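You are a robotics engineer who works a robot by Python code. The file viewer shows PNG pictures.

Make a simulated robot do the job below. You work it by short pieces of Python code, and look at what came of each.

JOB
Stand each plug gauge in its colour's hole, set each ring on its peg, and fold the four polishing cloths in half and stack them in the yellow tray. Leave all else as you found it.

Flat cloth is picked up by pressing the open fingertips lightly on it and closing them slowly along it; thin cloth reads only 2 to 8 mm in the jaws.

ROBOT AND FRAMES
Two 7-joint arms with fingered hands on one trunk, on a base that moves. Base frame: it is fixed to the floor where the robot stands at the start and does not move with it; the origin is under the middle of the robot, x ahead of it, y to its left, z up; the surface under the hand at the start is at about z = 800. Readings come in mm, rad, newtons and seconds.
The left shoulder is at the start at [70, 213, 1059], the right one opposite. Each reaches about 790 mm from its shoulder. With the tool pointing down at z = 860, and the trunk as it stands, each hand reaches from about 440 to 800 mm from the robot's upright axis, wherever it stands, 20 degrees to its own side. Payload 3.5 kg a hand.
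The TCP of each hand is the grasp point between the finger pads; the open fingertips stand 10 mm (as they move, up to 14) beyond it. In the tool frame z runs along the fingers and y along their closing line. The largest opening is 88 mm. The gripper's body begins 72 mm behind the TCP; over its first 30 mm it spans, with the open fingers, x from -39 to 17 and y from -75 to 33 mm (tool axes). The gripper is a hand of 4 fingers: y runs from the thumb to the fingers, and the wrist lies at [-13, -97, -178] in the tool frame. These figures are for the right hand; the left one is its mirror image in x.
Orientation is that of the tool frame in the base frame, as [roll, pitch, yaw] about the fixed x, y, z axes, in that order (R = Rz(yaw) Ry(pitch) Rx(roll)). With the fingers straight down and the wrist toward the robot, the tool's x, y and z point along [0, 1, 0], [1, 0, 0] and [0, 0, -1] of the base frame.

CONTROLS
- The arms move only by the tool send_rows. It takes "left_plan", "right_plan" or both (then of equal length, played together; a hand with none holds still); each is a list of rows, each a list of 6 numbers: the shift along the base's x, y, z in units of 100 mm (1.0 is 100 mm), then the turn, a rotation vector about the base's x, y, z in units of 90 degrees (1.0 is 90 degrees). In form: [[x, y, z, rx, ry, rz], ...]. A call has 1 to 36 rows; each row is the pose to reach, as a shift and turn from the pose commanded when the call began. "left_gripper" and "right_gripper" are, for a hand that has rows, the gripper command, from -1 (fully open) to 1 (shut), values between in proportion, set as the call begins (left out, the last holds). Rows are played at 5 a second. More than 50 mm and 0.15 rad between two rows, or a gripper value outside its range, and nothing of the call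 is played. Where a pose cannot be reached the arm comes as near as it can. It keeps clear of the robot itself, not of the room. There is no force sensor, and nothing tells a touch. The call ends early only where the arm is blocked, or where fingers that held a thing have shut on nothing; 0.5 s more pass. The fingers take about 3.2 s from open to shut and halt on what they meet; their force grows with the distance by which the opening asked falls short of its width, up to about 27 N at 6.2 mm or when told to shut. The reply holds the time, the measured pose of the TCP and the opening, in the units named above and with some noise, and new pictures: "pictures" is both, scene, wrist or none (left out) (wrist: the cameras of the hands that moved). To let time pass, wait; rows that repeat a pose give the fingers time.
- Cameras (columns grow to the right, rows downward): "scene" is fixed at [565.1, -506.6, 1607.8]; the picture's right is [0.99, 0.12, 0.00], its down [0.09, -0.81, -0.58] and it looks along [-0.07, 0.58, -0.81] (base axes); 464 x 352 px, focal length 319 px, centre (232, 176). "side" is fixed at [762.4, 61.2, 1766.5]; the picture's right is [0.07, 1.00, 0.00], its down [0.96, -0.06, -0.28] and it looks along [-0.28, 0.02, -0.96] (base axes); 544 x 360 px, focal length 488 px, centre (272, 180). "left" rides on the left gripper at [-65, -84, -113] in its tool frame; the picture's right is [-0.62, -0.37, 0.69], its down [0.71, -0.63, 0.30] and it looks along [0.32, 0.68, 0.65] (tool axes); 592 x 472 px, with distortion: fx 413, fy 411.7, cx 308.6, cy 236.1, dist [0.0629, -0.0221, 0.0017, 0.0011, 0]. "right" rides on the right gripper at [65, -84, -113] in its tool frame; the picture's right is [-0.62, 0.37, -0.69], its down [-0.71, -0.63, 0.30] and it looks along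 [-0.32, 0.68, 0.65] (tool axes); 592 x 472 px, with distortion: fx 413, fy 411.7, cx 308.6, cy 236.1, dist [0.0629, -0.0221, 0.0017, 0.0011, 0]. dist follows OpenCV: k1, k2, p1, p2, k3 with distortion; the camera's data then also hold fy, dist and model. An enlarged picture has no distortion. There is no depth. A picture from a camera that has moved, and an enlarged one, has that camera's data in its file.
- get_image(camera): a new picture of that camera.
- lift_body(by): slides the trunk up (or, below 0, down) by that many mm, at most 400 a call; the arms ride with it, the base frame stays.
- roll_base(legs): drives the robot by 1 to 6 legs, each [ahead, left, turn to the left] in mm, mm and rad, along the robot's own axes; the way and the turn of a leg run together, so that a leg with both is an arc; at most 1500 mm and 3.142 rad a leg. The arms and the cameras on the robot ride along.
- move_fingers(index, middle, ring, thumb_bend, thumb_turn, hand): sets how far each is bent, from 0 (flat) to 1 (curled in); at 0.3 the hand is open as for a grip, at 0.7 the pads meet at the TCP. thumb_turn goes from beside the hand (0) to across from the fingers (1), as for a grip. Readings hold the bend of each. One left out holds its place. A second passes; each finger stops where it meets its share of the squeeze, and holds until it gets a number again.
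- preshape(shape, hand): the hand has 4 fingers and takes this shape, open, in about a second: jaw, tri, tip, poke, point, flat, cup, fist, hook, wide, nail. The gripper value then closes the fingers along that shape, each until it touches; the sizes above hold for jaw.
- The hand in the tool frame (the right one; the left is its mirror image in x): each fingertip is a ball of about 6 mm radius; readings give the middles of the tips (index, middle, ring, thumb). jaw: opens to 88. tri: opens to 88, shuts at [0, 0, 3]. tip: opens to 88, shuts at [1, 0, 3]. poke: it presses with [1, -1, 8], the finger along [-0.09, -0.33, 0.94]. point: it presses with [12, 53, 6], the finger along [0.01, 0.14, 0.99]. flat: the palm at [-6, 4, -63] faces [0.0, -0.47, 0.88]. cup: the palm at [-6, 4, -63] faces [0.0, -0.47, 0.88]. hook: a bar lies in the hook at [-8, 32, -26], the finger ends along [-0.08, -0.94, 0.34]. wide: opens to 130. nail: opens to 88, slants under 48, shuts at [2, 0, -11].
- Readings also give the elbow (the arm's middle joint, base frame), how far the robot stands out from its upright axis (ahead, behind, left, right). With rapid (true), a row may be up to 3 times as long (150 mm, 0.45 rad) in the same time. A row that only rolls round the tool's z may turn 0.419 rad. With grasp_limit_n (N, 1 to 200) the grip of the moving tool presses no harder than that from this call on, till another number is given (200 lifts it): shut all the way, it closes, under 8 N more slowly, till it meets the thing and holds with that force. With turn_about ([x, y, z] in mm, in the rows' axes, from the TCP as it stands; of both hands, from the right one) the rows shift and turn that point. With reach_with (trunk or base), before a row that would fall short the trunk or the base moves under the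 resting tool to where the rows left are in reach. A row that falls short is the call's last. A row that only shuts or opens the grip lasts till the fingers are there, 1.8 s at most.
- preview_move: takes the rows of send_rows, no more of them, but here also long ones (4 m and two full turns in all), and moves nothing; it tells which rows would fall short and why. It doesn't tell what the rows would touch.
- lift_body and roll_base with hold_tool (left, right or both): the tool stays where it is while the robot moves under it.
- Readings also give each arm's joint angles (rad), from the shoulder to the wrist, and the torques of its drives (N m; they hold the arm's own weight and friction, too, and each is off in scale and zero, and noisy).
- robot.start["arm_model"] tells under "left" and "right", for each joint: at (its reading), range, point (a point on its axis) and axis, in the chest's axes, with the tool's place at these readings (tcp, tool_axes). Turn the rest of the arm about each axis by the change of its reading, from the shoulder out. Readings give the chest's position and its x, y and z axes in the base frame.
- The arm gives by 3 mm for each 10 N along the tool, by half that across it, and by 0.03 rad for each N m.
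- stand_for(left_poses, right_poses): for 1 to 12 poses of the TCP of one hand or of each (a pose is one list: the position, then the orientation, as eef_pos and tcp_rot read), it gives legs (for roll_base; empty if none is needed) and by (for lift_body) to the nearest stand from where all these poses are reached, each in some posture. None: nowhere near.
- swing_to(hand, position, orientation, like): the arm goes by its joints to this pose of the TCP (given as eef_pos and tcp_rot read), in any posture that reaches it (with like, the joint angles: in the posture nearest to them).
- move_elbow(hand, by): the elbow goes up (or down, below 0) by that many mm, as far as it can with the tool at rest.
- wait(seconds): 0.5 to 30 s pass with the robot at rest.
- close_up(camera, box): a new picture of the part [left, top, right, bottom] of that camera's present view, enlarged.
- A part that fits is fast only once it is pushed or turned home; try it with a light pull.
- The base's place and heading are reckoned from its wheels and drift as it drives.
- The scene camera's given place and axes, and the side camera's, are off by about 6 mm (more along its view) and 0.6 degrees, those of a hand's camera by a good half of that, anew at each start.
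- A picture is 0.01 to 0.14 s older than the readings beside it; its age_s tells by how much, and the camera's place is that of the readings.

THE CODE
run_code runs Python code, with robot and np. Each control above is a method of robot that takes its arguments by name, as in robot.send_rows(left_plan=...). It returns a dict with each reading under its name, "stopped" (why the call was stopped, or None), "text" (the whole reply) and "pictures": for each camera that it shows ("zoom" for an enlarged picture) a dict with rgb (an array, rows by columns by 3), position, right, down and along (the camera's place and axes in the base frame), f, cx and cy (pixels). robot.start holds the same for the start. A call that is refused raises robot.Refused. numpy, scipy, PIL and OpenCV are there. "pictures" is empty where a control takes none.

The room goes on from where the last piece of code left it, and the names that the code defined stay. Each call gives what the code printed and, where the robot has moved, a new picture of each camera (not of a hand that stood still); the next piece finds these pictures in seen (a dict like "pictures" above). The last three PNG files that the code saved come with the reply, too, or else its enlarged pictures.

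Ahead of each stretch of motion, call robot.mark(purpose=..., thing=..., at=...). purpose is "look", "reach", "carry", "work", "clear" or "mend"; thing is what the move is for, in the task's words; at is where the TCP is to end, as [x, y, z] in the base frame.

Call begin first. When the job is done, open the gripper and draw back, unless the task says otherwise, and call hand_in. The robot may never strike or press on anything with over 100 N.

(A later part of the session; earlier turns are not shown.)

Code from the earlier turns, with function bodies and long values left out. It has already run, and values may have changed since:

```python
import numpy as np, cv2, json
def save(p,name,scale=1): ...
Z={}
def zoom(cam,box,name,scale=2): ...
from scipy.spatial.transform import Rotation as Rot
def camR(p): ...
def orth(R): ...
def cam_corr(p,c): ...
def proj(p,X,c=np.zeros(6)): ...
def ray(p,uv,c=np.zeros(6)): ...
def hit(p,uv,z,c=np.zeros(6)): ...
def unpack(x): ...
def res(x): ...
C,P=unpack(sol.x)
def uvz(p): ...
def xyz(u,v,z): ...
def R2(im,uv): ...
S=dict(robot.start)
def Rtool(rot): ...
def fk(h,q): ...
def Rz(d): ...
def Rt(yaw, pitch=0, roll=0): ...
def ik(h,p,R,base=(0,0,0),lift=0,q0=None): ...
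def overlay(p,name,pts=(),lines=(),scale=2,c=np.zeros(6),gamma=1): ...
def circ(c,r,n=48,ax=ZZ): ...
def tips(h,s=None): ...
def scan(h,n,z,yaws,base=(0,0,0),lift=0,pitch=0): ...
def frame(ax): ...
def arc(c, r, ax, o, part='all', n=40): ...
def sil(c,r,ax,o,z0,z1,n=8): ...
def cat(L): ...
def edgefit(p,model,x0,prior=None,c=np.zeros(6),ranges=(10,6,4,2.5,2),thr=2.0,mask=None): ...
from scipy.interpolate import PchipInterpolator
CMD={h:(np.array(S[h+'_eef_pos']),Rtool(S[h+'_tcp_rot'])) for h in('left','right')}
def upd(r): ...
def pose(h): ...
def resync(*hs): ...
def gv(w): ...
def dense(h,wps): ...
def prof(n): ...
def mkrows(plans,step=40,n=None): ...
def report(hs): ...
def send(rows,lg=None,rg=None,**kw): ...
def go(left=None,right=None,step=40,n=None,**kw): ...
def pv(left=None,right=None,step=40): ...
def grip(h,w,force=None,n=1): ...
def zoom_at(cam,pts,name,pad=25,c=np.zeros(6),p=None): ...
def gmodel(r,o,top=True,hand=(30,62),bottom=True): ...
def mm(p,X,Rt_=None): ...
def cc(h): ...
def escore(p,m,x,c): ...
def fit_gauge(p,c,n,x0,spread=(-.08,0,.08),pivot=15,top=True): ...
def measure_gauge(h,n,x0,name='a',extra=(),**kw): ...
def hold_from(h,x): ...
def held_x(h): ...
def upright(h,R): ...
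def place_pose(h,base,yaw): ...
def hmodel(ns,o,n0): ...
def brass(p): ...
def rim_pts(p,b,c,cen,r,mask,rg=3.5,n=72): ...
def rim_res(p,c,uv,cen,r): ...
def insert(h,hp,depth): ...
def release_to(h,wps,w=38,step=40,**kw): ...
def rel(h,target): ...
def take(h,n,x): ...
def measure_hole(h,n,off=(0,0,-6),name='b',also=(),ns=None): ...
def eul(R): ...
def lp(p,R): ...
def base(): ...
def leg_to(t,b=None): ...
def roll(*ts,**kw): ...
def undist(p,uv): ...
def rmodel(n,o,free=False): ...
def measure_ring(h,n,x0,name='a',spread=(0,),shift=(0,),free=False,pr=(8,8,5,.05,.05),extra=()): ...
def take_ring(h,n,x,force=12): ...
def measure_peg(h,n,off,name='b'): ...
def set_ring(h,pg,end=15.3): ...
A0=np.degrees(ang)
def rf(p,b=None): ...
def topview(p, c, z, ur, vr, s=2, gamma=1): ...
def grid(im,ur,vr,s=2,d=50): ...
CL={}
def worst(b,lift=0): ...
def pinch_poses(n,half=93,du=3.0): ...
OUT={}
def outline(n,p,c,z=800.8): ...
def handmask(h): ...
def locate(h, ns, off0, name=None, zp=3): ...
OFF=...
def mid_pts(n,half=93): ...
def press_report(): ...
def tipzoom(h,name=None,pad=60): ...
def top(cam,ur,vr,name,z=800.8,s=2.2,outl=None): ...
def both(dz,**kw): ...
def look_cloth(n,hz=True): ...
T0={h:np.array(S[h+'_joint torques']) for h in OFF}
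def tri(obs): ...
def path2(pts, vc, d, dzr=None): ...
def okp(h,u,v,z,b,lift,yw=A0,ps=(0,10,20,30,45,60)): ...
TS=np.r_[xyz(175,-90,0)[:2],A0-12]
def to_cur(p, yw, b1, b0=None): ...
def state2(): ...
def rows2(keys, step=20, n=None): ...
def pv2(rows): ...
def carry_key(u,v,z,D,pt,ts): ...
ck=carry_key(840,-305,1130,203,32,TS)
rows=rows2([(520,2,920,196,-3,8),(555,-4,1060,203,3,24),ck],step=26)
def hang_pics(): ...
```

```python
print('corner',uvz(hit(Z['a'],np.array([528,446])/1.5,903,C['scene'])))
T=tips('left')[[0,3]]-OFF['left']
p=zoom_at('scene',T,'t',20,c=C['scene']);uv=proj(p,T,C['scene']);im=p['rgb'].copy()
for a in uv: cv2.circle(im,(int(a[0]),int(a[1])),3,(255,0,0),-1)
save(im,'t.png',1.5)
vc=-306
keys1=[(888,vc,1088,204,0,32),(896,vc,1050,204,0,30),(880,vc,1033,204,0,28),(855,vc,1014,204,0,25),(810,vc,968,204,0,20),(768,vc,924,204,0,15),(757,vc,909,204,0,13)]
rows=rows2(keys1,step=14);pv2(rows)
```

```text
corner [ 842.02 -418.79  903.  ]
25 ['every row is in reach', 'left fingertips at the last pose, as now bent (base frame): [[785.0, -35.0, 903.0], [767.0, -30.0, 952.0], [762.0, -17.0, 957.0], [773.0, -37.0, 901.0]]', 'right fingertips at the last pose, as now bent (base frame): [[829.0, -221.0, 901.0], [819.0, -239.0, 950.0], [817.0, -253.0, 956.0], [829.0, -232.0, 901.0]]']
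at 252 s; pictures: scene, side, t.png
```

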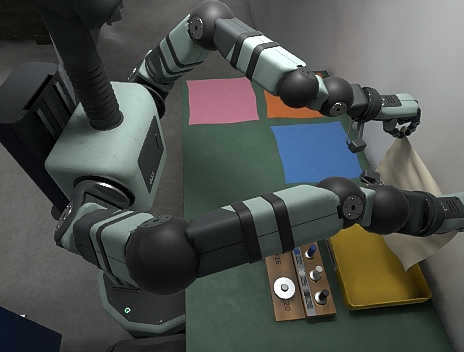

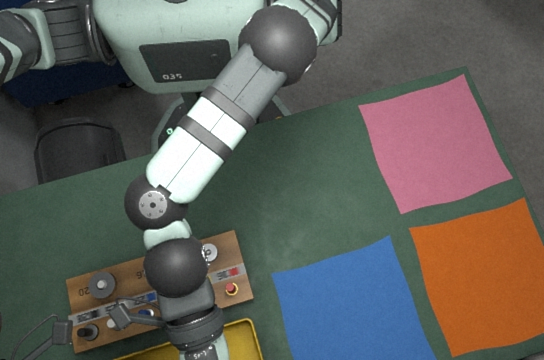

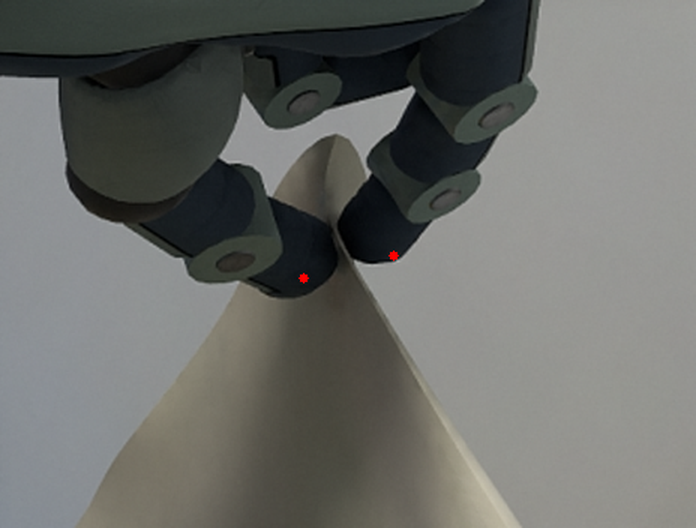

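```python
vc=-313
keys1=[(888,vc,1088,204,0,32),(896,vc,1050,204,0,30),(880,vc,1033,204,0,28),(855,vc,1014,204,0,25),(810,vc,968,204,0,20),(768,vc,924,204,0,15),(757,vc,909,204,0,13)]
robot.mark(purpose='work',thing='cream polishing cloth',at=list(xyz(757,-415,909)))
r=send(rows2(keys1,step=14))
def tray_pics():
    p=zoom_at('scene',[xyz(u,v,z) for u in(725,930) for v in(-145,-465) for z in(800,860)],'a',4,c=C['scene']);save((p['rgb']/255.)**0.7*255,'a.png',1.6)
    ims=[]
    for h in('left','right'):
        p=robot.close_up(camera=h,box=[0,0,592,472])['pictures']['zoom'];Z[h]=p;ims.append((p['rgb']/255.)**0.7*255)
    save(np.hstack(ims),'b.png',1.3)
tray_pics()
```

```text
t 257.1 rows 25 stopped None
left pos [782.6 -40.2 904.1] err [ 0.08 -0.14 -0.77] rot err [ 0.16  0.06 -0.03] w 8.7 q [2.27, -0.19, 0.78, 1.55, 0.97, 0.12, 0.34]
right pos [ 830.1 -235.4  903.6] err [ 0.04 -0.23 -0.55] rot err [ 0.19 -0.06 -0.15] w 0.0 q [2.23, 0.56, 0.66, 1.66, 0.41, 0.16, -0.7]
at 257 s; pictures: scene, right, left, side, a.png, b.png
```

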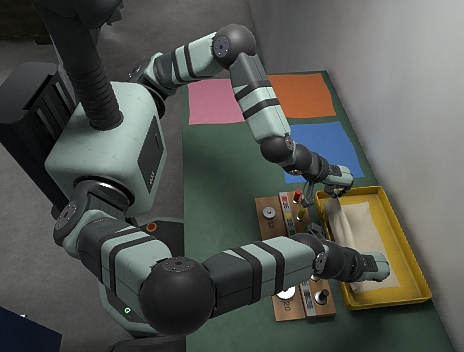

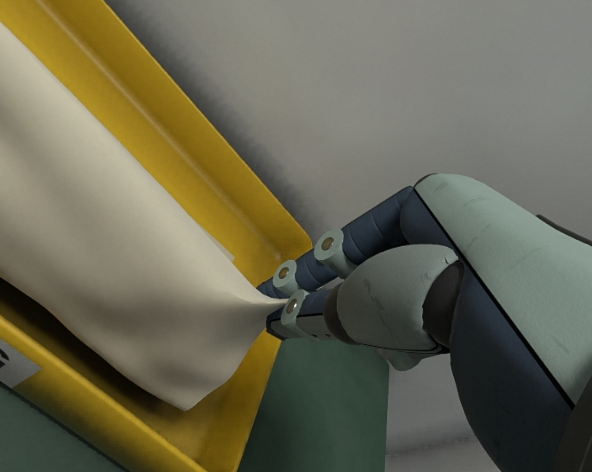

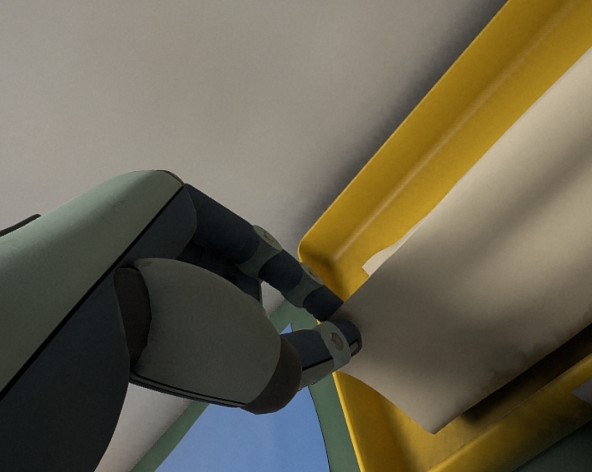

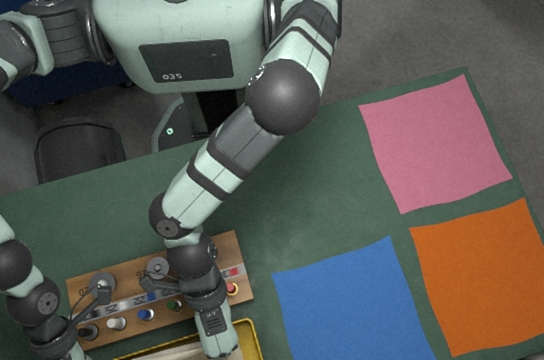

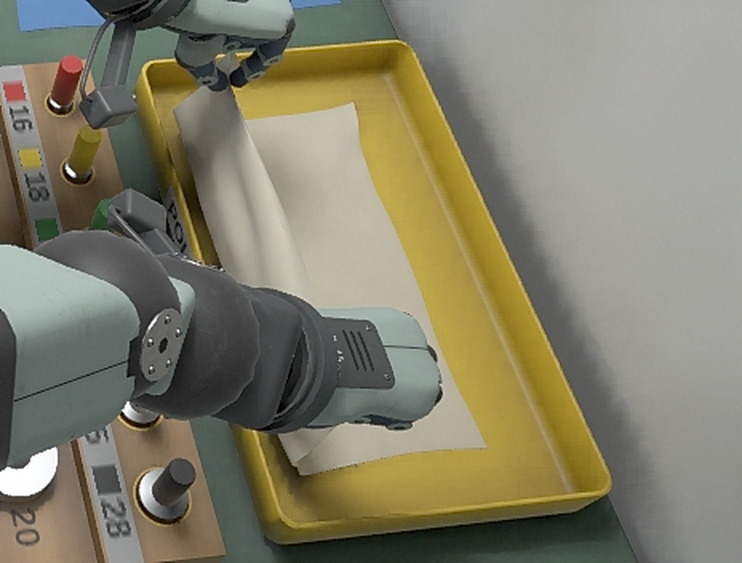

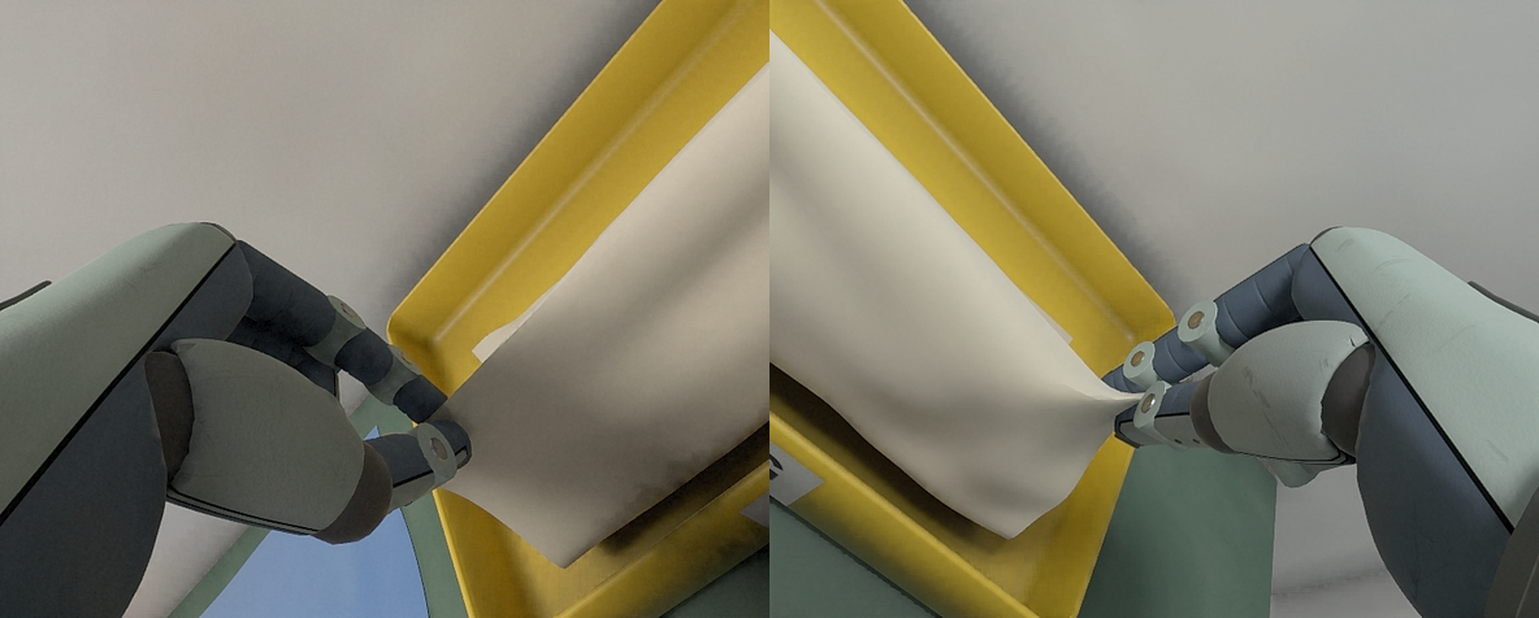

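```python
for nm,uv in {'L':(354,103),'R':(486,447),'mid':(405,250),'foldR':(300,473)}.items(): print(nm,uvz(hit(Z['a'],np.array(uv)/1.6,804,C['scene'])))
print('L hand cam',uvz(hit(Z['left'],np.array([472,351])/1.3,804-4,cc('left'))-OFF['left']),'R hand cam',uvz(hit(Z['right'],np.array([1073-769.6,343])/1.3,804-5,cc('right'))-OFF['right']))
print('L fold',uvz(hit(Z['left'],np.array([565,568])/1.3,815-4,cc('left'))-OFF['left']),'R fold',uvz(hit(Z['right'],np.array([1015-769.6,538])/1.3,815-5,cc('right'))-OFF['right']))
print('tray corner L',uvz(hit(Z['left'],np.array([388,327])/1.3,839-4,cc('left'))-OFF['left']),uvz(hit(Z['a'],np.array([408,42])/1.6,839,C['scene'])))
print('tray corner R',uvz(hit(Z['right'],np.array([1174-769.6,320])/1.3,839-5,cc('right'))-OFF['right']),uvz(hit(Z['a'],np.array([611,490])/1.6,839,C['scene'])))
for h in OFF: print(h,[uvz(t-OFF[h]) for t in tips(h)[[0,3]]])
```

```text
L [ 888.98 -175.03  804.  ]
R [ 882.07 -422.31  804.  ]
mid [ 882.11 -290.64  804.  ]
foldR [ 763.42 -425.76  804.  ]
L hand cam [ 887.56 -183.34  804.13] R hand cam [ 877.16 -427.69  803.85]
L fold [ 752.12 -182.25  815.13] R fold [ 760.01 -443.82  814.85]
tray corner L [ 917.04 -157.99  839.13] [ 925.92 -148.99  839.  ]
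tray corner R [ 918.54 -463.38  838.85] [ 924.05 -462.05  839.  ]
right [array([ 759.22, -408.53,  905.6 ]), array([ 756.58, -418.63,  905.78])]
left [array([ 761.34, -212.86,  906.55]), array([ 748.08, -211.65,  905.75])]
at 257 s; pictures: none, as the robot has not moved
```

```python
keys2=[(785,-312,897,205,0,15),(820,-312,872,206,0,18),(850,-311.5,843,207,0,20),(864,-311.5,826,207,0,20)]
rows=rows2(keys2,step=14);pv2(rows)
robot.mark(purpose='work',thing='cream polishing cloth',at=list(xyz(864,-415,826)))
r=send(rows)
tray_pics()
```

```text
13 ['every row is in reach', 'left fingertips at the last pose, as now bent (base frame): [[890.0, -15.0, 821.0], [867.0, -11.0, 867.0], [861.0, 2.0, 872.0], [879.0, -17.0, 817.0]]', 'right fingertips at the last pose, as now bent (base frame): [[936.0, -204.0, 819.0], [919.0, -223.0, 865.0], [917.0, -237.0, 871.0], [935.0, -215.0, 818.0]]']
t 260.1 rows 13 stopped None
left pos [886.6 -13.7 821.2] err [ 0.44 -0.42 -0.67] rot err [-0.05 -0.04 -0.09] w 8.7 q [1.9, -0.26, 0.52, 1.07, 0.76, 0.23, 0.16]
right pos [ 934.3 -210.5  820.3] err [-0.06  0.82 -0.85] rot err [0.1  0.34 0.2 ] w 0.0 q [1.81, 0.32, 0.66, 1.08, 0.14, 0.12, -0.76]
at 260 s; pictures: scene, right, left, side, a.png, b.png
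```

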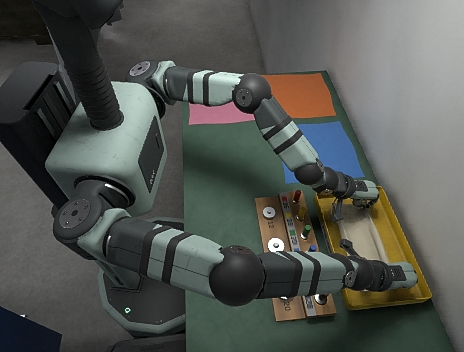

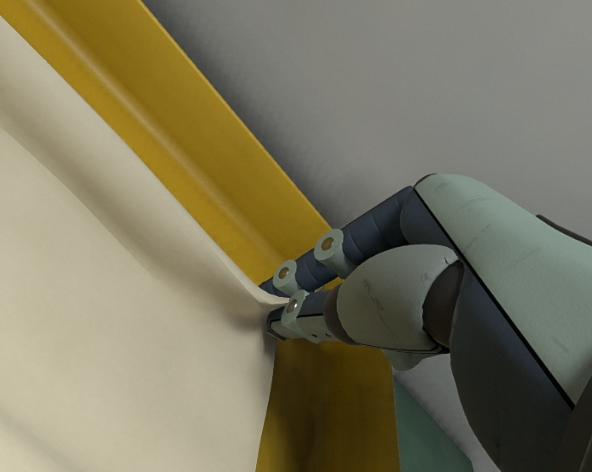

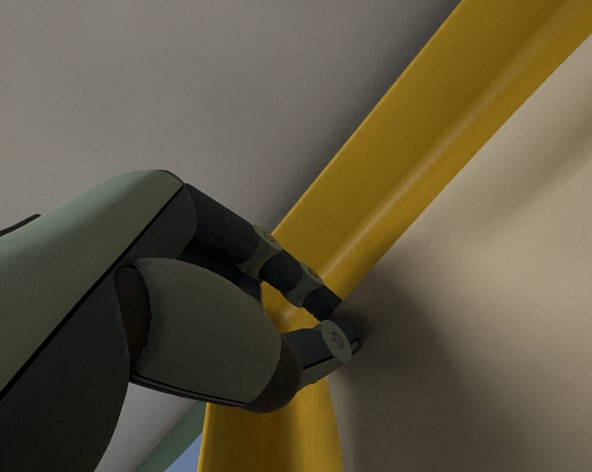

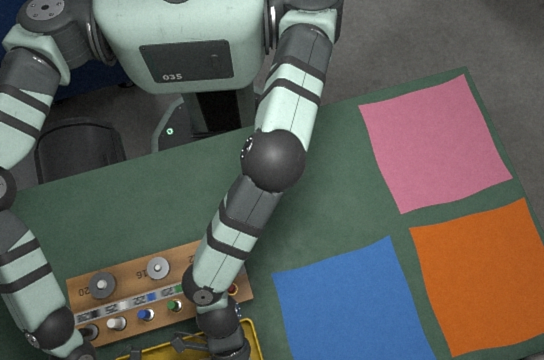

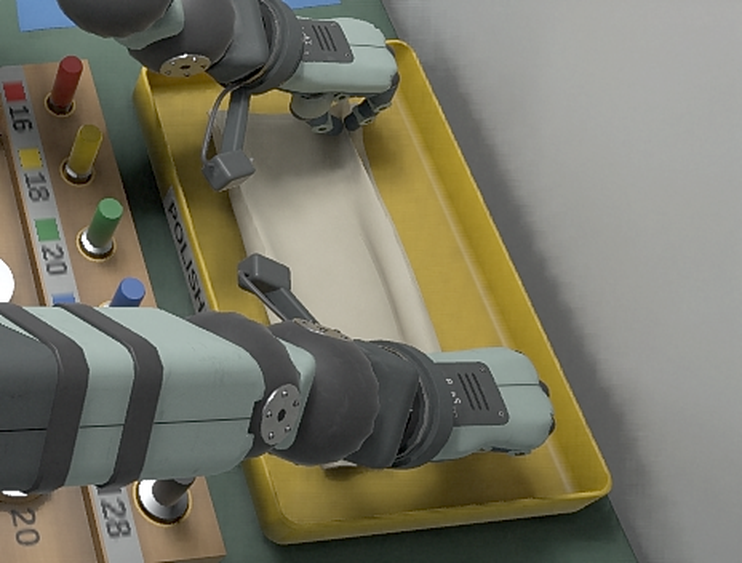

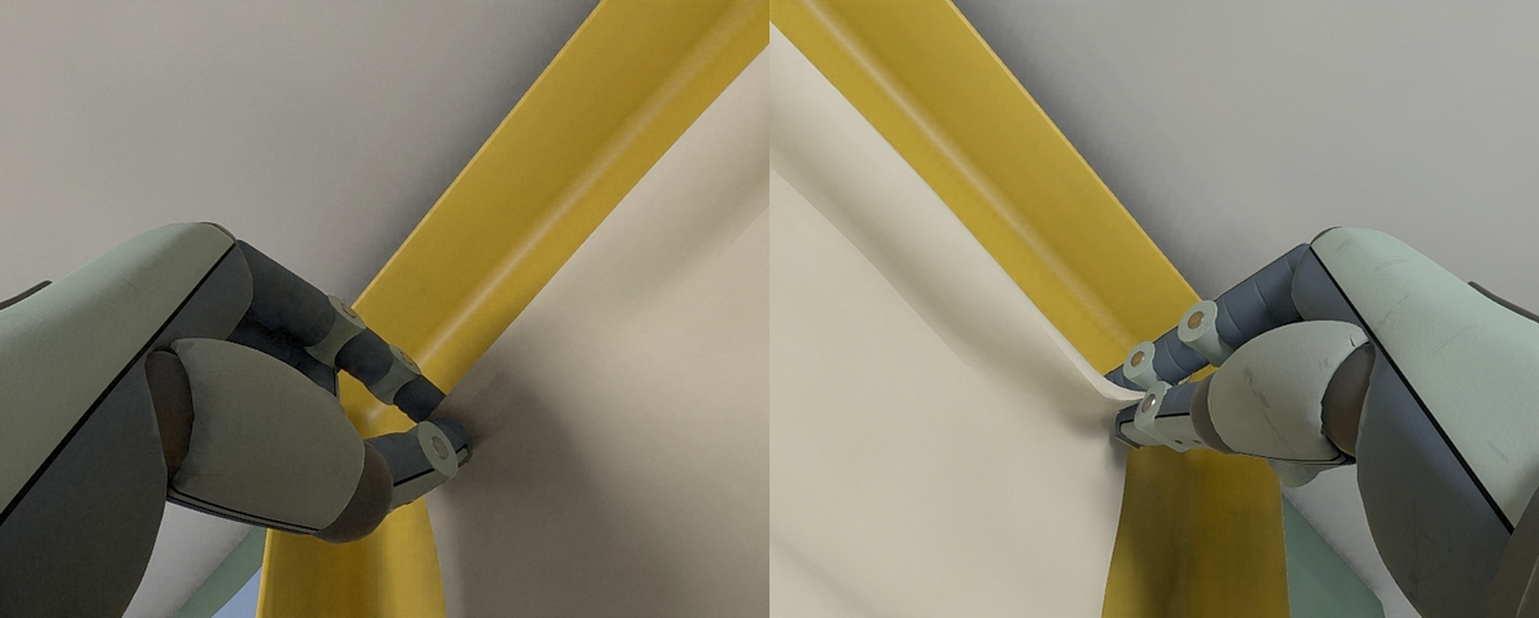

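```python
for nm,uv in {'foldL':(214,118),'fold mid':(245,243),'foldR':(325,466),'edge L':(364,150),'edge mid':(400,248),'edgeR':(440,348)}.items(): print(nm,uvz(hit(Z['a'],np.array(uv)/1.6,808 if 'fold' in nm else 804,C['scene'])))
p=zoom_at('scene',[xyz(u,v,805) for u in(750,910) for v in(-165,-330)],'c',2,c=C['scene']);save((p['rgb']/255.)**0.7*255,'c.png',1.8)
print(S['left_elbow'],S['right_elbow'],S['chest position'])
```

```text
foldL [ 782.4  -179.34  808.  ]
fold mid [ 774.79 -276.47  808.  ]
foldR [ 778.19 -424.29  808.  ]
edge L [ 882.22 -213.47  804.  ]
edge mid [ 879.31 -288.89  804.  ]
edgeR [ 878.71 -358.86  804.  ]
[533.9, 72.0, 1125.0] [544.1, -340.1, 1104.0] [194.5, -53.2, 1058.9]
at 260 s; pictures: c.png
```

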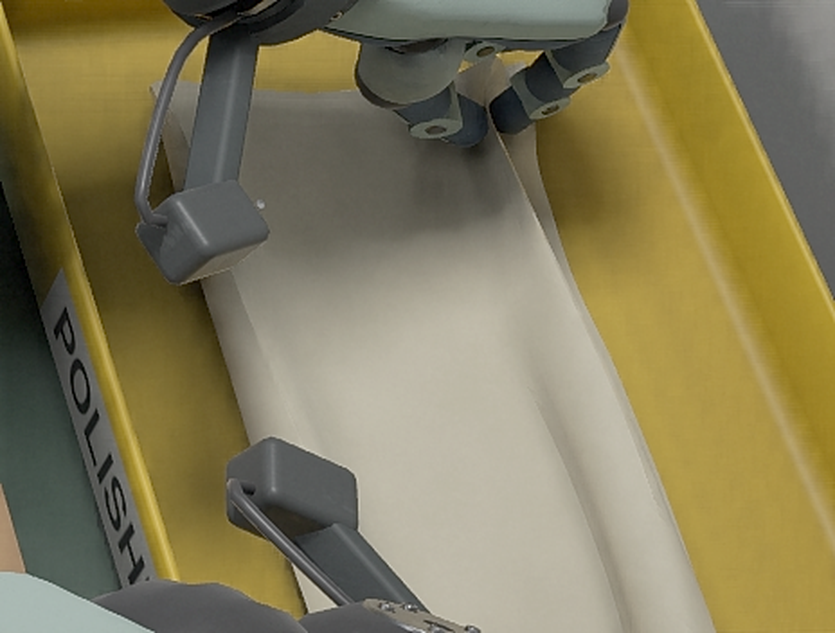

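```python
r=send(rows2([(852,-311.5,826,207,0,20)],n=3))
robot.mark(purpose='clear',thing='cream polishing cloth',at=list(xyz(810,-415,930)))
r=send({h:np.zeros((3,6)) for h in OFF},lg=36,rg=36)
r=send(rows2([(853,-311.5,850,207,0,20),(800,-295,950,207,0,12)],step=28))
tray_pics()
```

```text
t 261.0 rows 3 stopped None
left pos [874.7 -16.4 821.9] err [ 0.24 -0.44  0.03] rot err [-0.16 -0.07 -0.03] w 8.7 q [1.92, -0.26, 0.54, 1.14, 0.78, 0.26, 0.2]
right pos [ 922.7 -213.6  820.1] err [ 0.03  0.39 -1.05] rot err [0.14 0.18 0.08] w 0.0 q [1.83, 0.37, 0.68, 1.17, 0.15, 0.17, -0.78]
t 262.4 rows 3 stopped None
right pos [ 922.7 -213.9  819.9] err [ 0.03  0.09 -1.25] rot err [0.12 0.23 0.08] w 34.1 q [1.83, 0.37, 0.68, 1.16, 0.15, 0.17, -0.78]
left pos [874.5 -15.8 821.3] err [ 0.04  0.16 -0.57] rot err [-0.13  0.06  0.02] w 36.8 q [1.92, -0.26, 0.54, 1.14, 0.78, 0.26, 0.2]
t 264.5 rows 8 stopped None
left pos [819.8 -11.5 945.5] err [-0.29 -0.04 -0.37] rot err [ 0.03 -0.12 -0.21] w 36.8 q [2.3, -0.11, 0.74, 1.42, 0.9, 0.01, 0.15]
right pos [ 868.7 -209.6  944.5] err [ 0.4  -0.1  -0.65] rot err [ 0.   -0.01  0.14] w 34.1 q [2.22, 0.42, 0.7, 1.42, 0.47, -0.02, -0.66]
at 264 s; pictures: scene, right, left, side, a.png, b.png
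```

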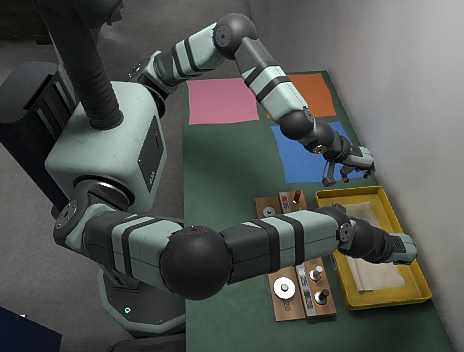

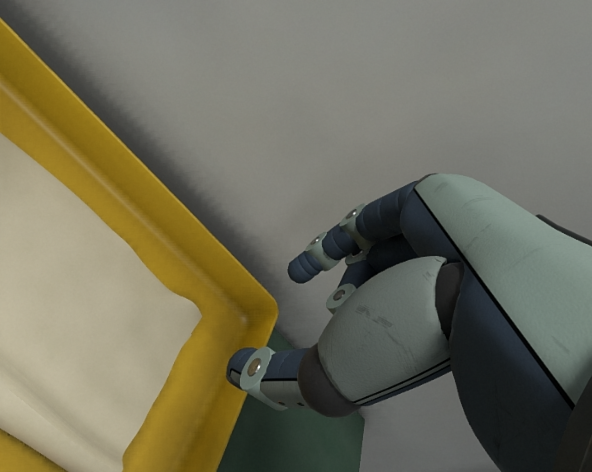

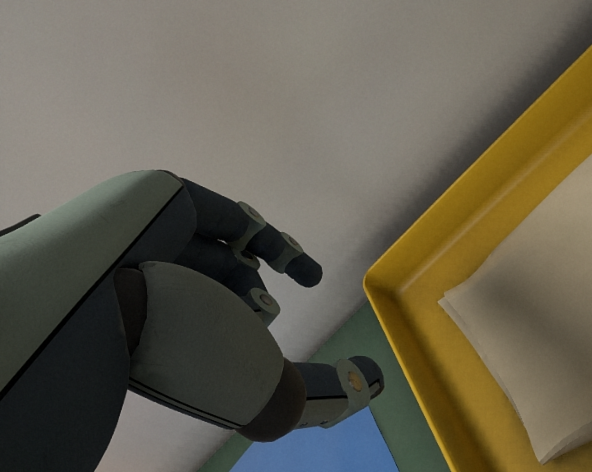

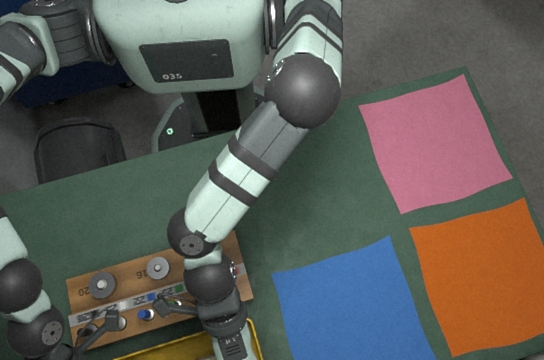

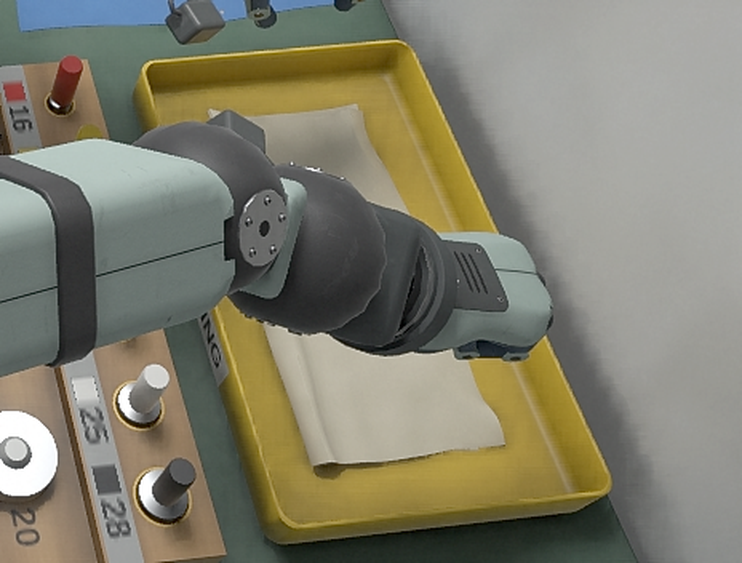

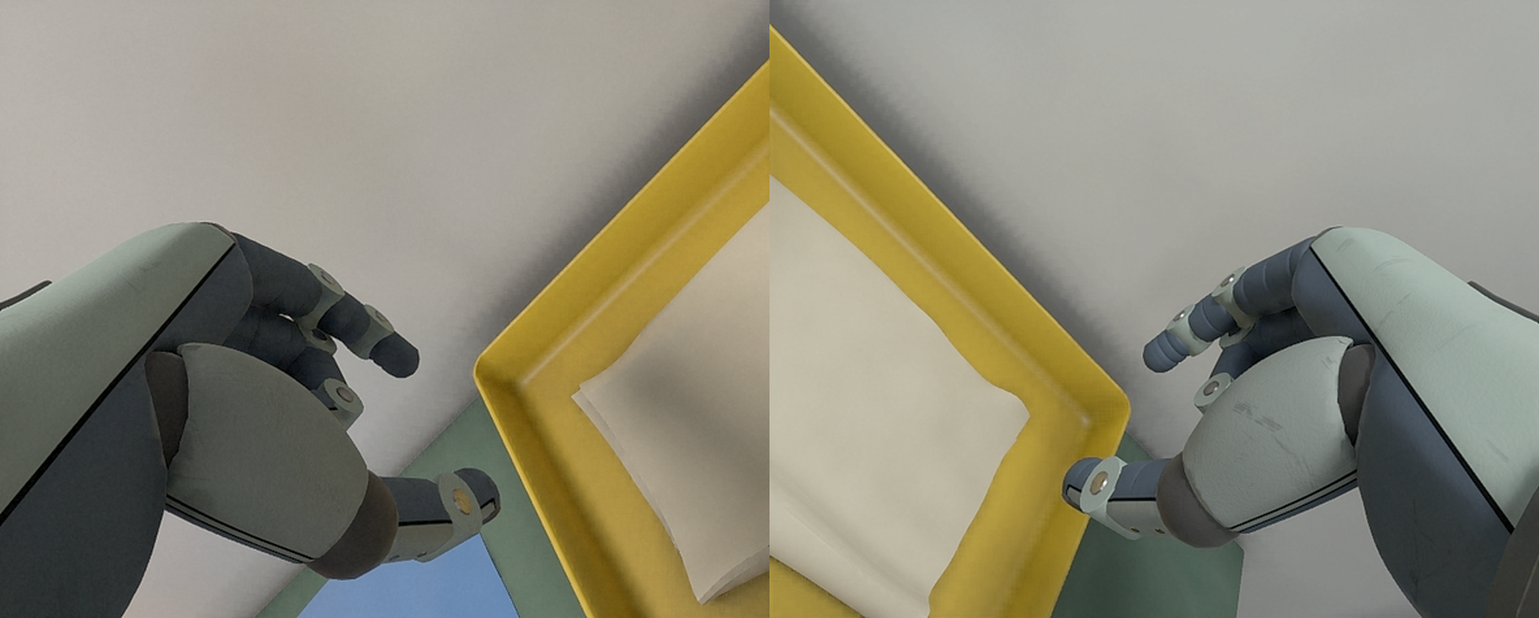

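```python
def edge_pinch(n,side,inset=19,out=7,w=44):
    # side 'n' (thumb off the near edge) or 'f' (index off the far edge); returns true (u,v) of TCP and yaw for each hand
    E=np.array([uvz(x)[:2] for x in OUT[n]['nlnr' if side=='n' else 'flfr']]);k=CL[n];res={}
    for h,c,sg in(('left',k[side+'l'],-1),('right',k[side+'r'],1)):
        v=c[1]+sg*inset;o=np.argsort(E[:,1]);near=np.argsort(np.abs(E[:,1]-v))[:5];f=np.polyfit(E[near,1],E[near,0],1)
        ue=np.polyval(f,v);s=1 if side=='n' else -1
        res[h]=(ue+s*(w/2+6-out),v,ue,np.degrees(np.arctan(-f[0])))
    return res
print(CL['blue']);EP=edge_pinch('blue','n');print(EP)
top('side',(620,900),(-130,200),'tv',outl='blue',s=2.4)
W={h:[(xyz(750,EP[h][1]-120,945)+OFF[h],Rt(A0,6)),(xyz(700,EP[h][1]-20,900)+OFF[h],Rt(A0,2)),(xyz(*EP[h][:2],812)+OFF[h],Rt(A0,1))] for h in OFF}
pv(**W)
for h in OFF: print(h,ik(h,xyz(*EP[h][:2],812),Rt(A0,1),base(),0,S[h+'_joint angles']))
```

```text
{'nl': array([657.17, 161.98, 800.14]), 'nr': array([661.97, -86.81, 800.51]), 'fl': array([908.44, 163.9 , 800.11]), 'fr': array([912.23, -84.79, 800.5 ])}
{'left': (np.float64(681.5563359146545), np.float64(142.9771410395014), np.float64(660.5563359146545), np.float64(9.653198909074636)), 'right': (np.float64(684.5297159919149), np.float64(-67.81262722525177), np.float64(663.5297159919149), np.float64(-5.616536049481001))}
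every row is in reach
left fingertips at the last pose, as now bent (base frame): [[654.0, 293.0, 805.0], [625.0, 294.0, 847.0], [619.0, 307.0, 853.0], [607.0, 282.0, 805.0]]
right fingertips at the last pose, as now bent (base frame): [[705.0, 92.0, 803.0], [680.0, 78.0, 847.0], [680.0, 65.0, 854.0], [658.0, 81.0, 803.0]]
right (np.float64(0.0027149955133386632), array([ 2.03, -0.34,  0.99,  1.47,  0.91,  0.16,  0.06]))
left (np.float64(0.015161491554106617), array([ 2.59,  1.01,  0.19,  2.24,  0.66,  0.47, -0.49]))
at 264 s; pictures: scene, side, tv.png
```

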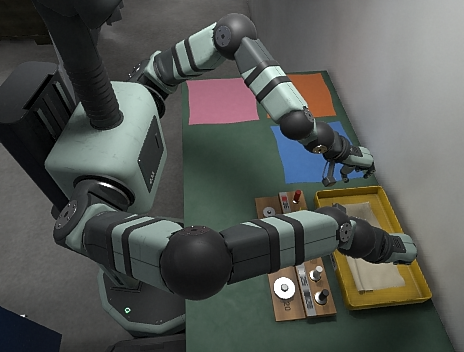

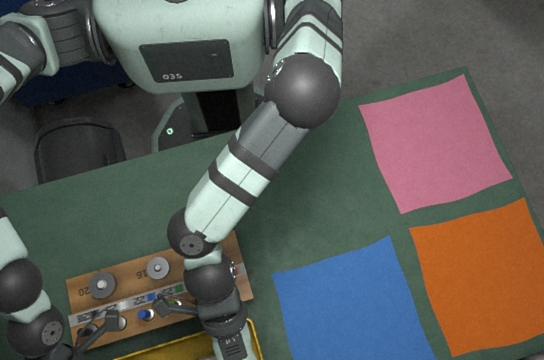

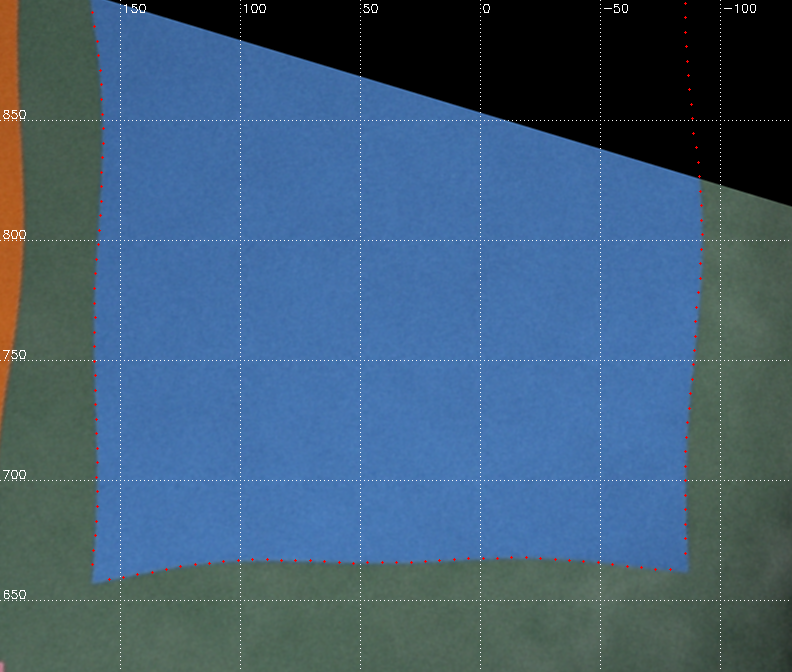

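```python
uL,vL=EP['left'][:2];uR,vR=EP['right'][:2];D=vL-vR;vm=(vL+vR)/2;um=(uL+uR)/2
robot.mark(purpose='reach',thing='blue polishing cloth',at=list(xyz(uR,vR,812)))
rows=rows2([(745,-100,950,D,0,6),(700,10,915,D,0,3),(um,vm,836,D,0,1)],step=38);pv2(rows)
r=send(rows,lg=44,rg=44)
print(S['left_fingertips'],S['right_fingertips'])
o={h:locate(h,['blue','orange'] if h=='left' else ['blue'],OFF[h]) for h in OFF}
```

```text
14 ['every row is in reach', 'left fingertips at the last pose, as now bent (base frame): [[655.0, 293.0, 829.0], [626.0, 294.0, 871.0], [620.0, 307.0, 877.0], [608.0, 282.0, 829.0]]', 'right fingertips at the last pose, as now bent (base frame): [[704.0, 92.0, 827.0], [679.0, 78.0, 871.0], [678.0, 65.0, 878.0], [656.0, 81.0, 827.0]]']
t 268.6 rows 14 stopped None
left pos [632.4 287.3 831.9] err [ 0.89 -1.23  0.03] rot err [-0.06 -0.26  0.19] w 42.8 q [2.66, 0.99, 0.2, 2.27, 0.71, 0.44, -0.43]
right pos [681.2  86.5 830.7] err [ 0.63 -0.3  -0.45] rot err [ 0.   -0.01 -0.09] w 43.0 q [2.06, -0.3, 1.04, 1.49, 0.95, 0.16, 0.05]
[[0.2, 27.7, 3.5], [6.8, -3.0, -40.3], [21.5, -6.3, -45.8], [0.2, -27.6, 1.8]] [[-0.6, 27.9, 4.3], [-8.8, -2.8, -39.7], [-21.2, -5.4, -46.4], [-0.4, -27.2, 2.3]]
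right world offset [ 0.39 -2.12 -5.51] (u,v) [-0.1  -2.16] rot [-0.01, -0.07, -0.17] (52, 83, 0.24)
left world offset [ 2.99 -3.21  1.62] (u,v) [ 2.2 -3.8] rot [-0.07, -0.27, -0.34] (58, 191, 0.2)
at 269 s; pictures: scene, right, left, side, rh.png, lh.png
```

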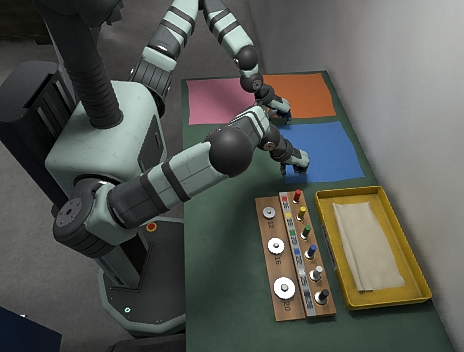

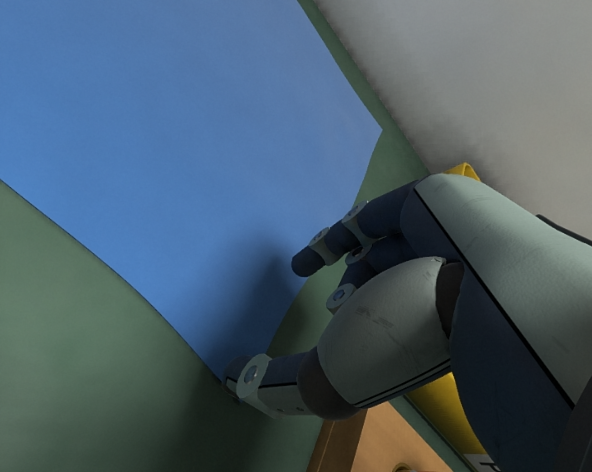

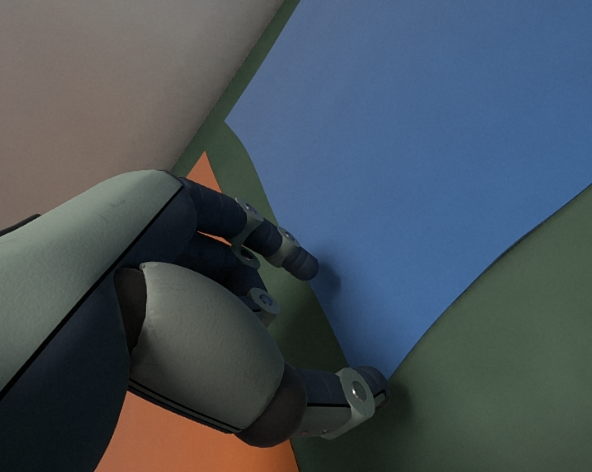

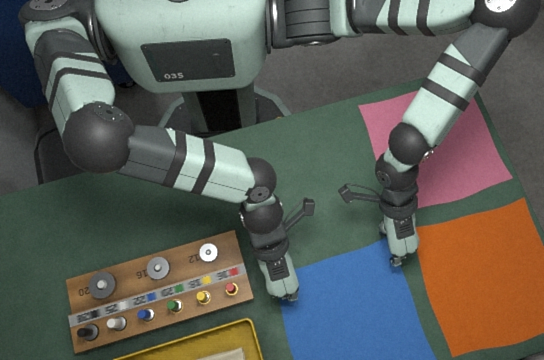

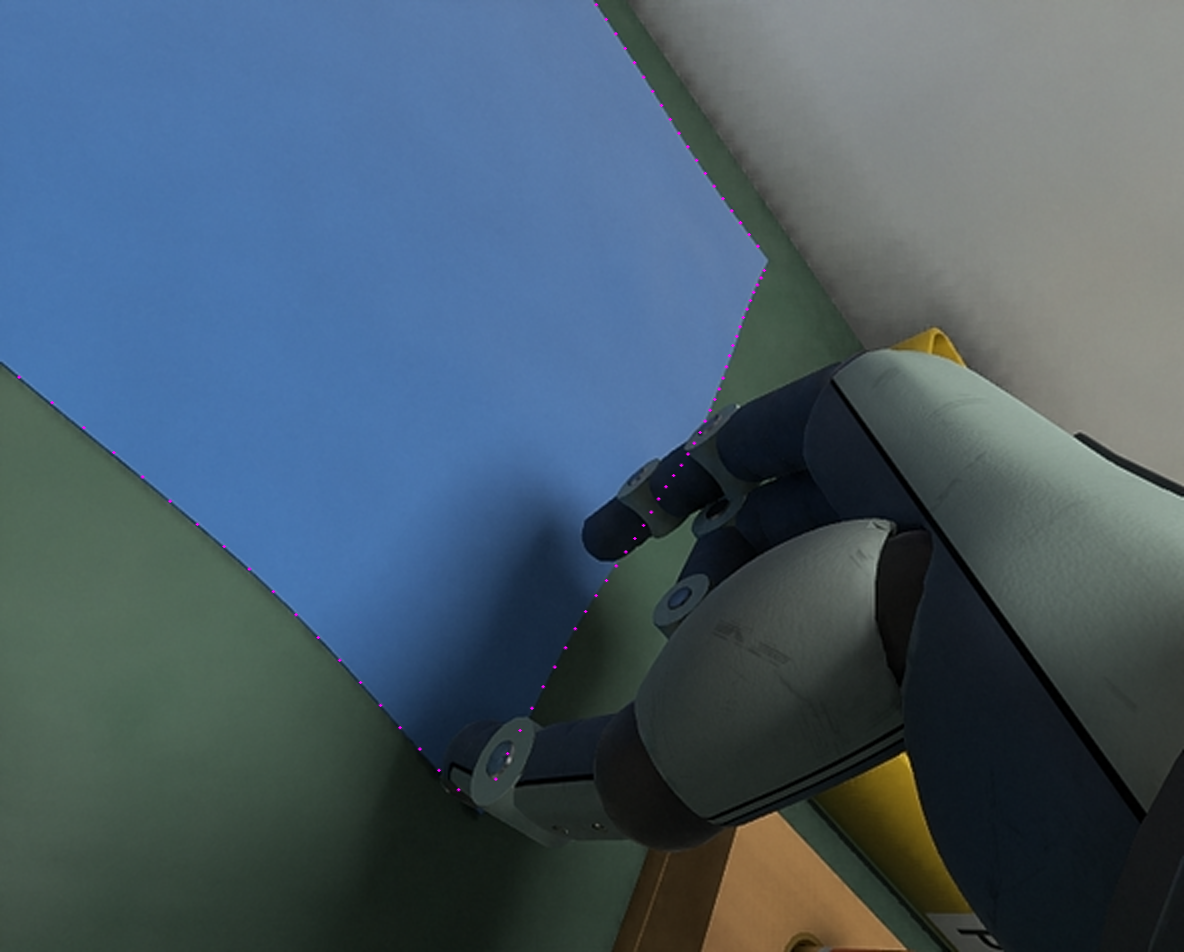

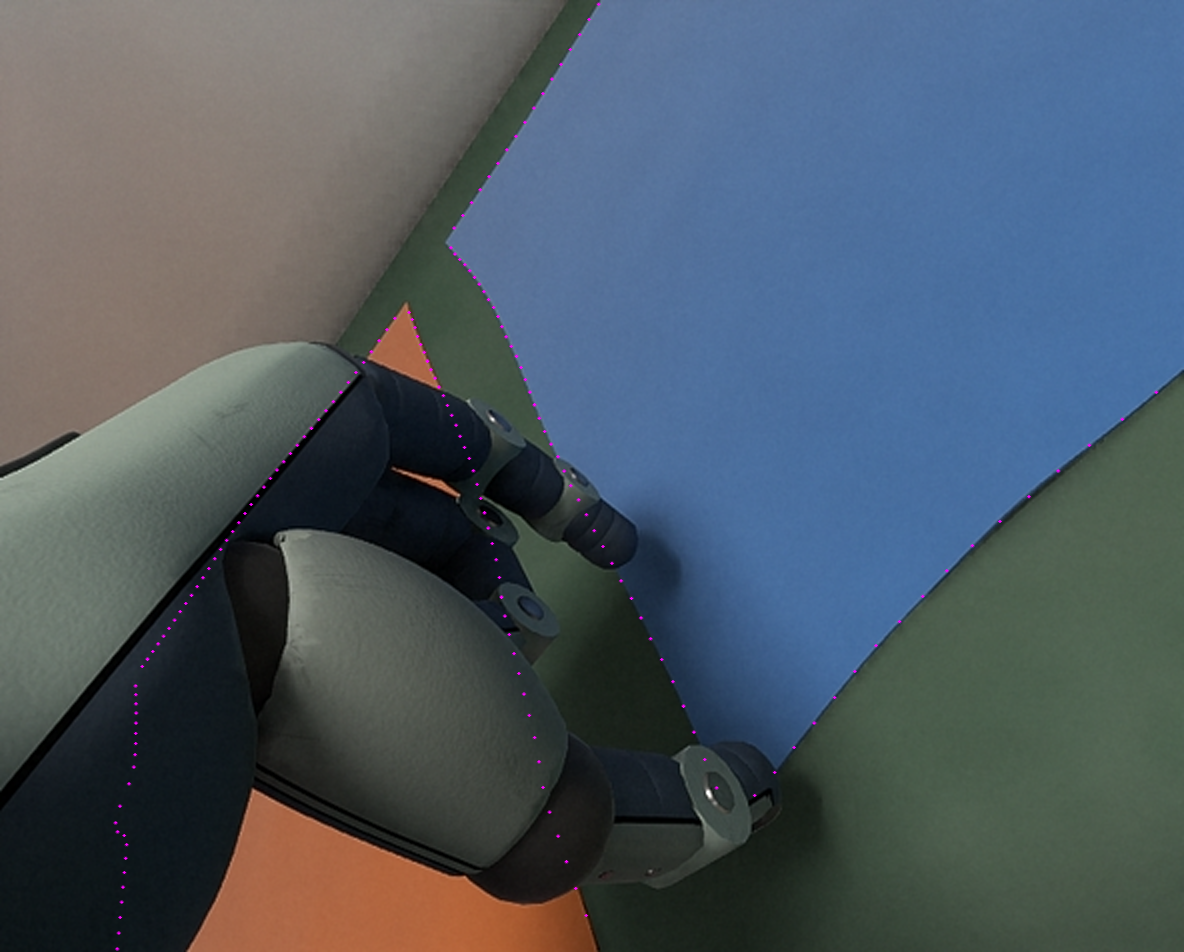

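```python
OFF0={h:OFF[h].copy() for h in OFF}
OFF.update({h:np.array(o[h]) for h in OFF})
for h in OFF: T0[h]=np.array(S[h+'_joint torques'])
tgt={h:(xyz(EP[h][0],EP[h][1],812.3)+OFF[h],Rt(A0+EP[h][3]*0.4,2.2)) for h in OFF}
r=go(left=[(tgt['left'][0]+[0,0,8],tgt['left'][1]),tgt['left']],right=[(tgt['right'][0]+[0,0,8],tgt['right'][1]),tgt['right']],step=8)
press_report()
def tip_pics(name='b'):
    ims=[]
    for h,b in(('left',[190,170,510,470]),('right',[95,170,415,470])):
        p=robot.close_up(camera=h,box=b)['pictures']['zoom'];Z[h]=p;ims.append((p['rgb']/255.)**0.6*255)
    save(np.hstack(ims),name+'.png',1.25)
tip_pics()
```

```text
t 270.5 rows 7 stopped None
left pos [635.6 286.7 813.4] err [ 0.08 -1.4  -0.52] rot err [-0.24  0.21 -0.11] w 42.8 q [2.55, 0.94, 0.23, 2.26, 0.7, 0.52, -0.33]
right pos [683.   84.  808.2] err [ 0.19 -0.36  1.41] rot err [ 0.07  0.24 -0.14] w 43.2 q [1.97, -0.31, 1.05, 1.47, 1.0, 0.25, 0.06]
right rise [ 0.19 -0.36  1.41] dtorque [-1.06 -1.31 -0.26  1.03  0.1  -0.34 -0.04] [[-0.6, 27.9, 4.3], [-8.8, -2.8, -39.7], [-21.2, -5.4, -46.4], [-0.4, -27.2, 2.3]]
left rise [ 0.08 -1.4  -0.52] dtorque [-0.04 -0.32  0.23 -0.24  0.01  0.11  0.09] [[0.2, 27.7, 3.5], [6.8, -3.0, -40.3], [21.5, -6.3, -45.8], [0.2, -27.6, 1.8]]
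at 270 s; pictures: scene, right, left, side, b.png
```

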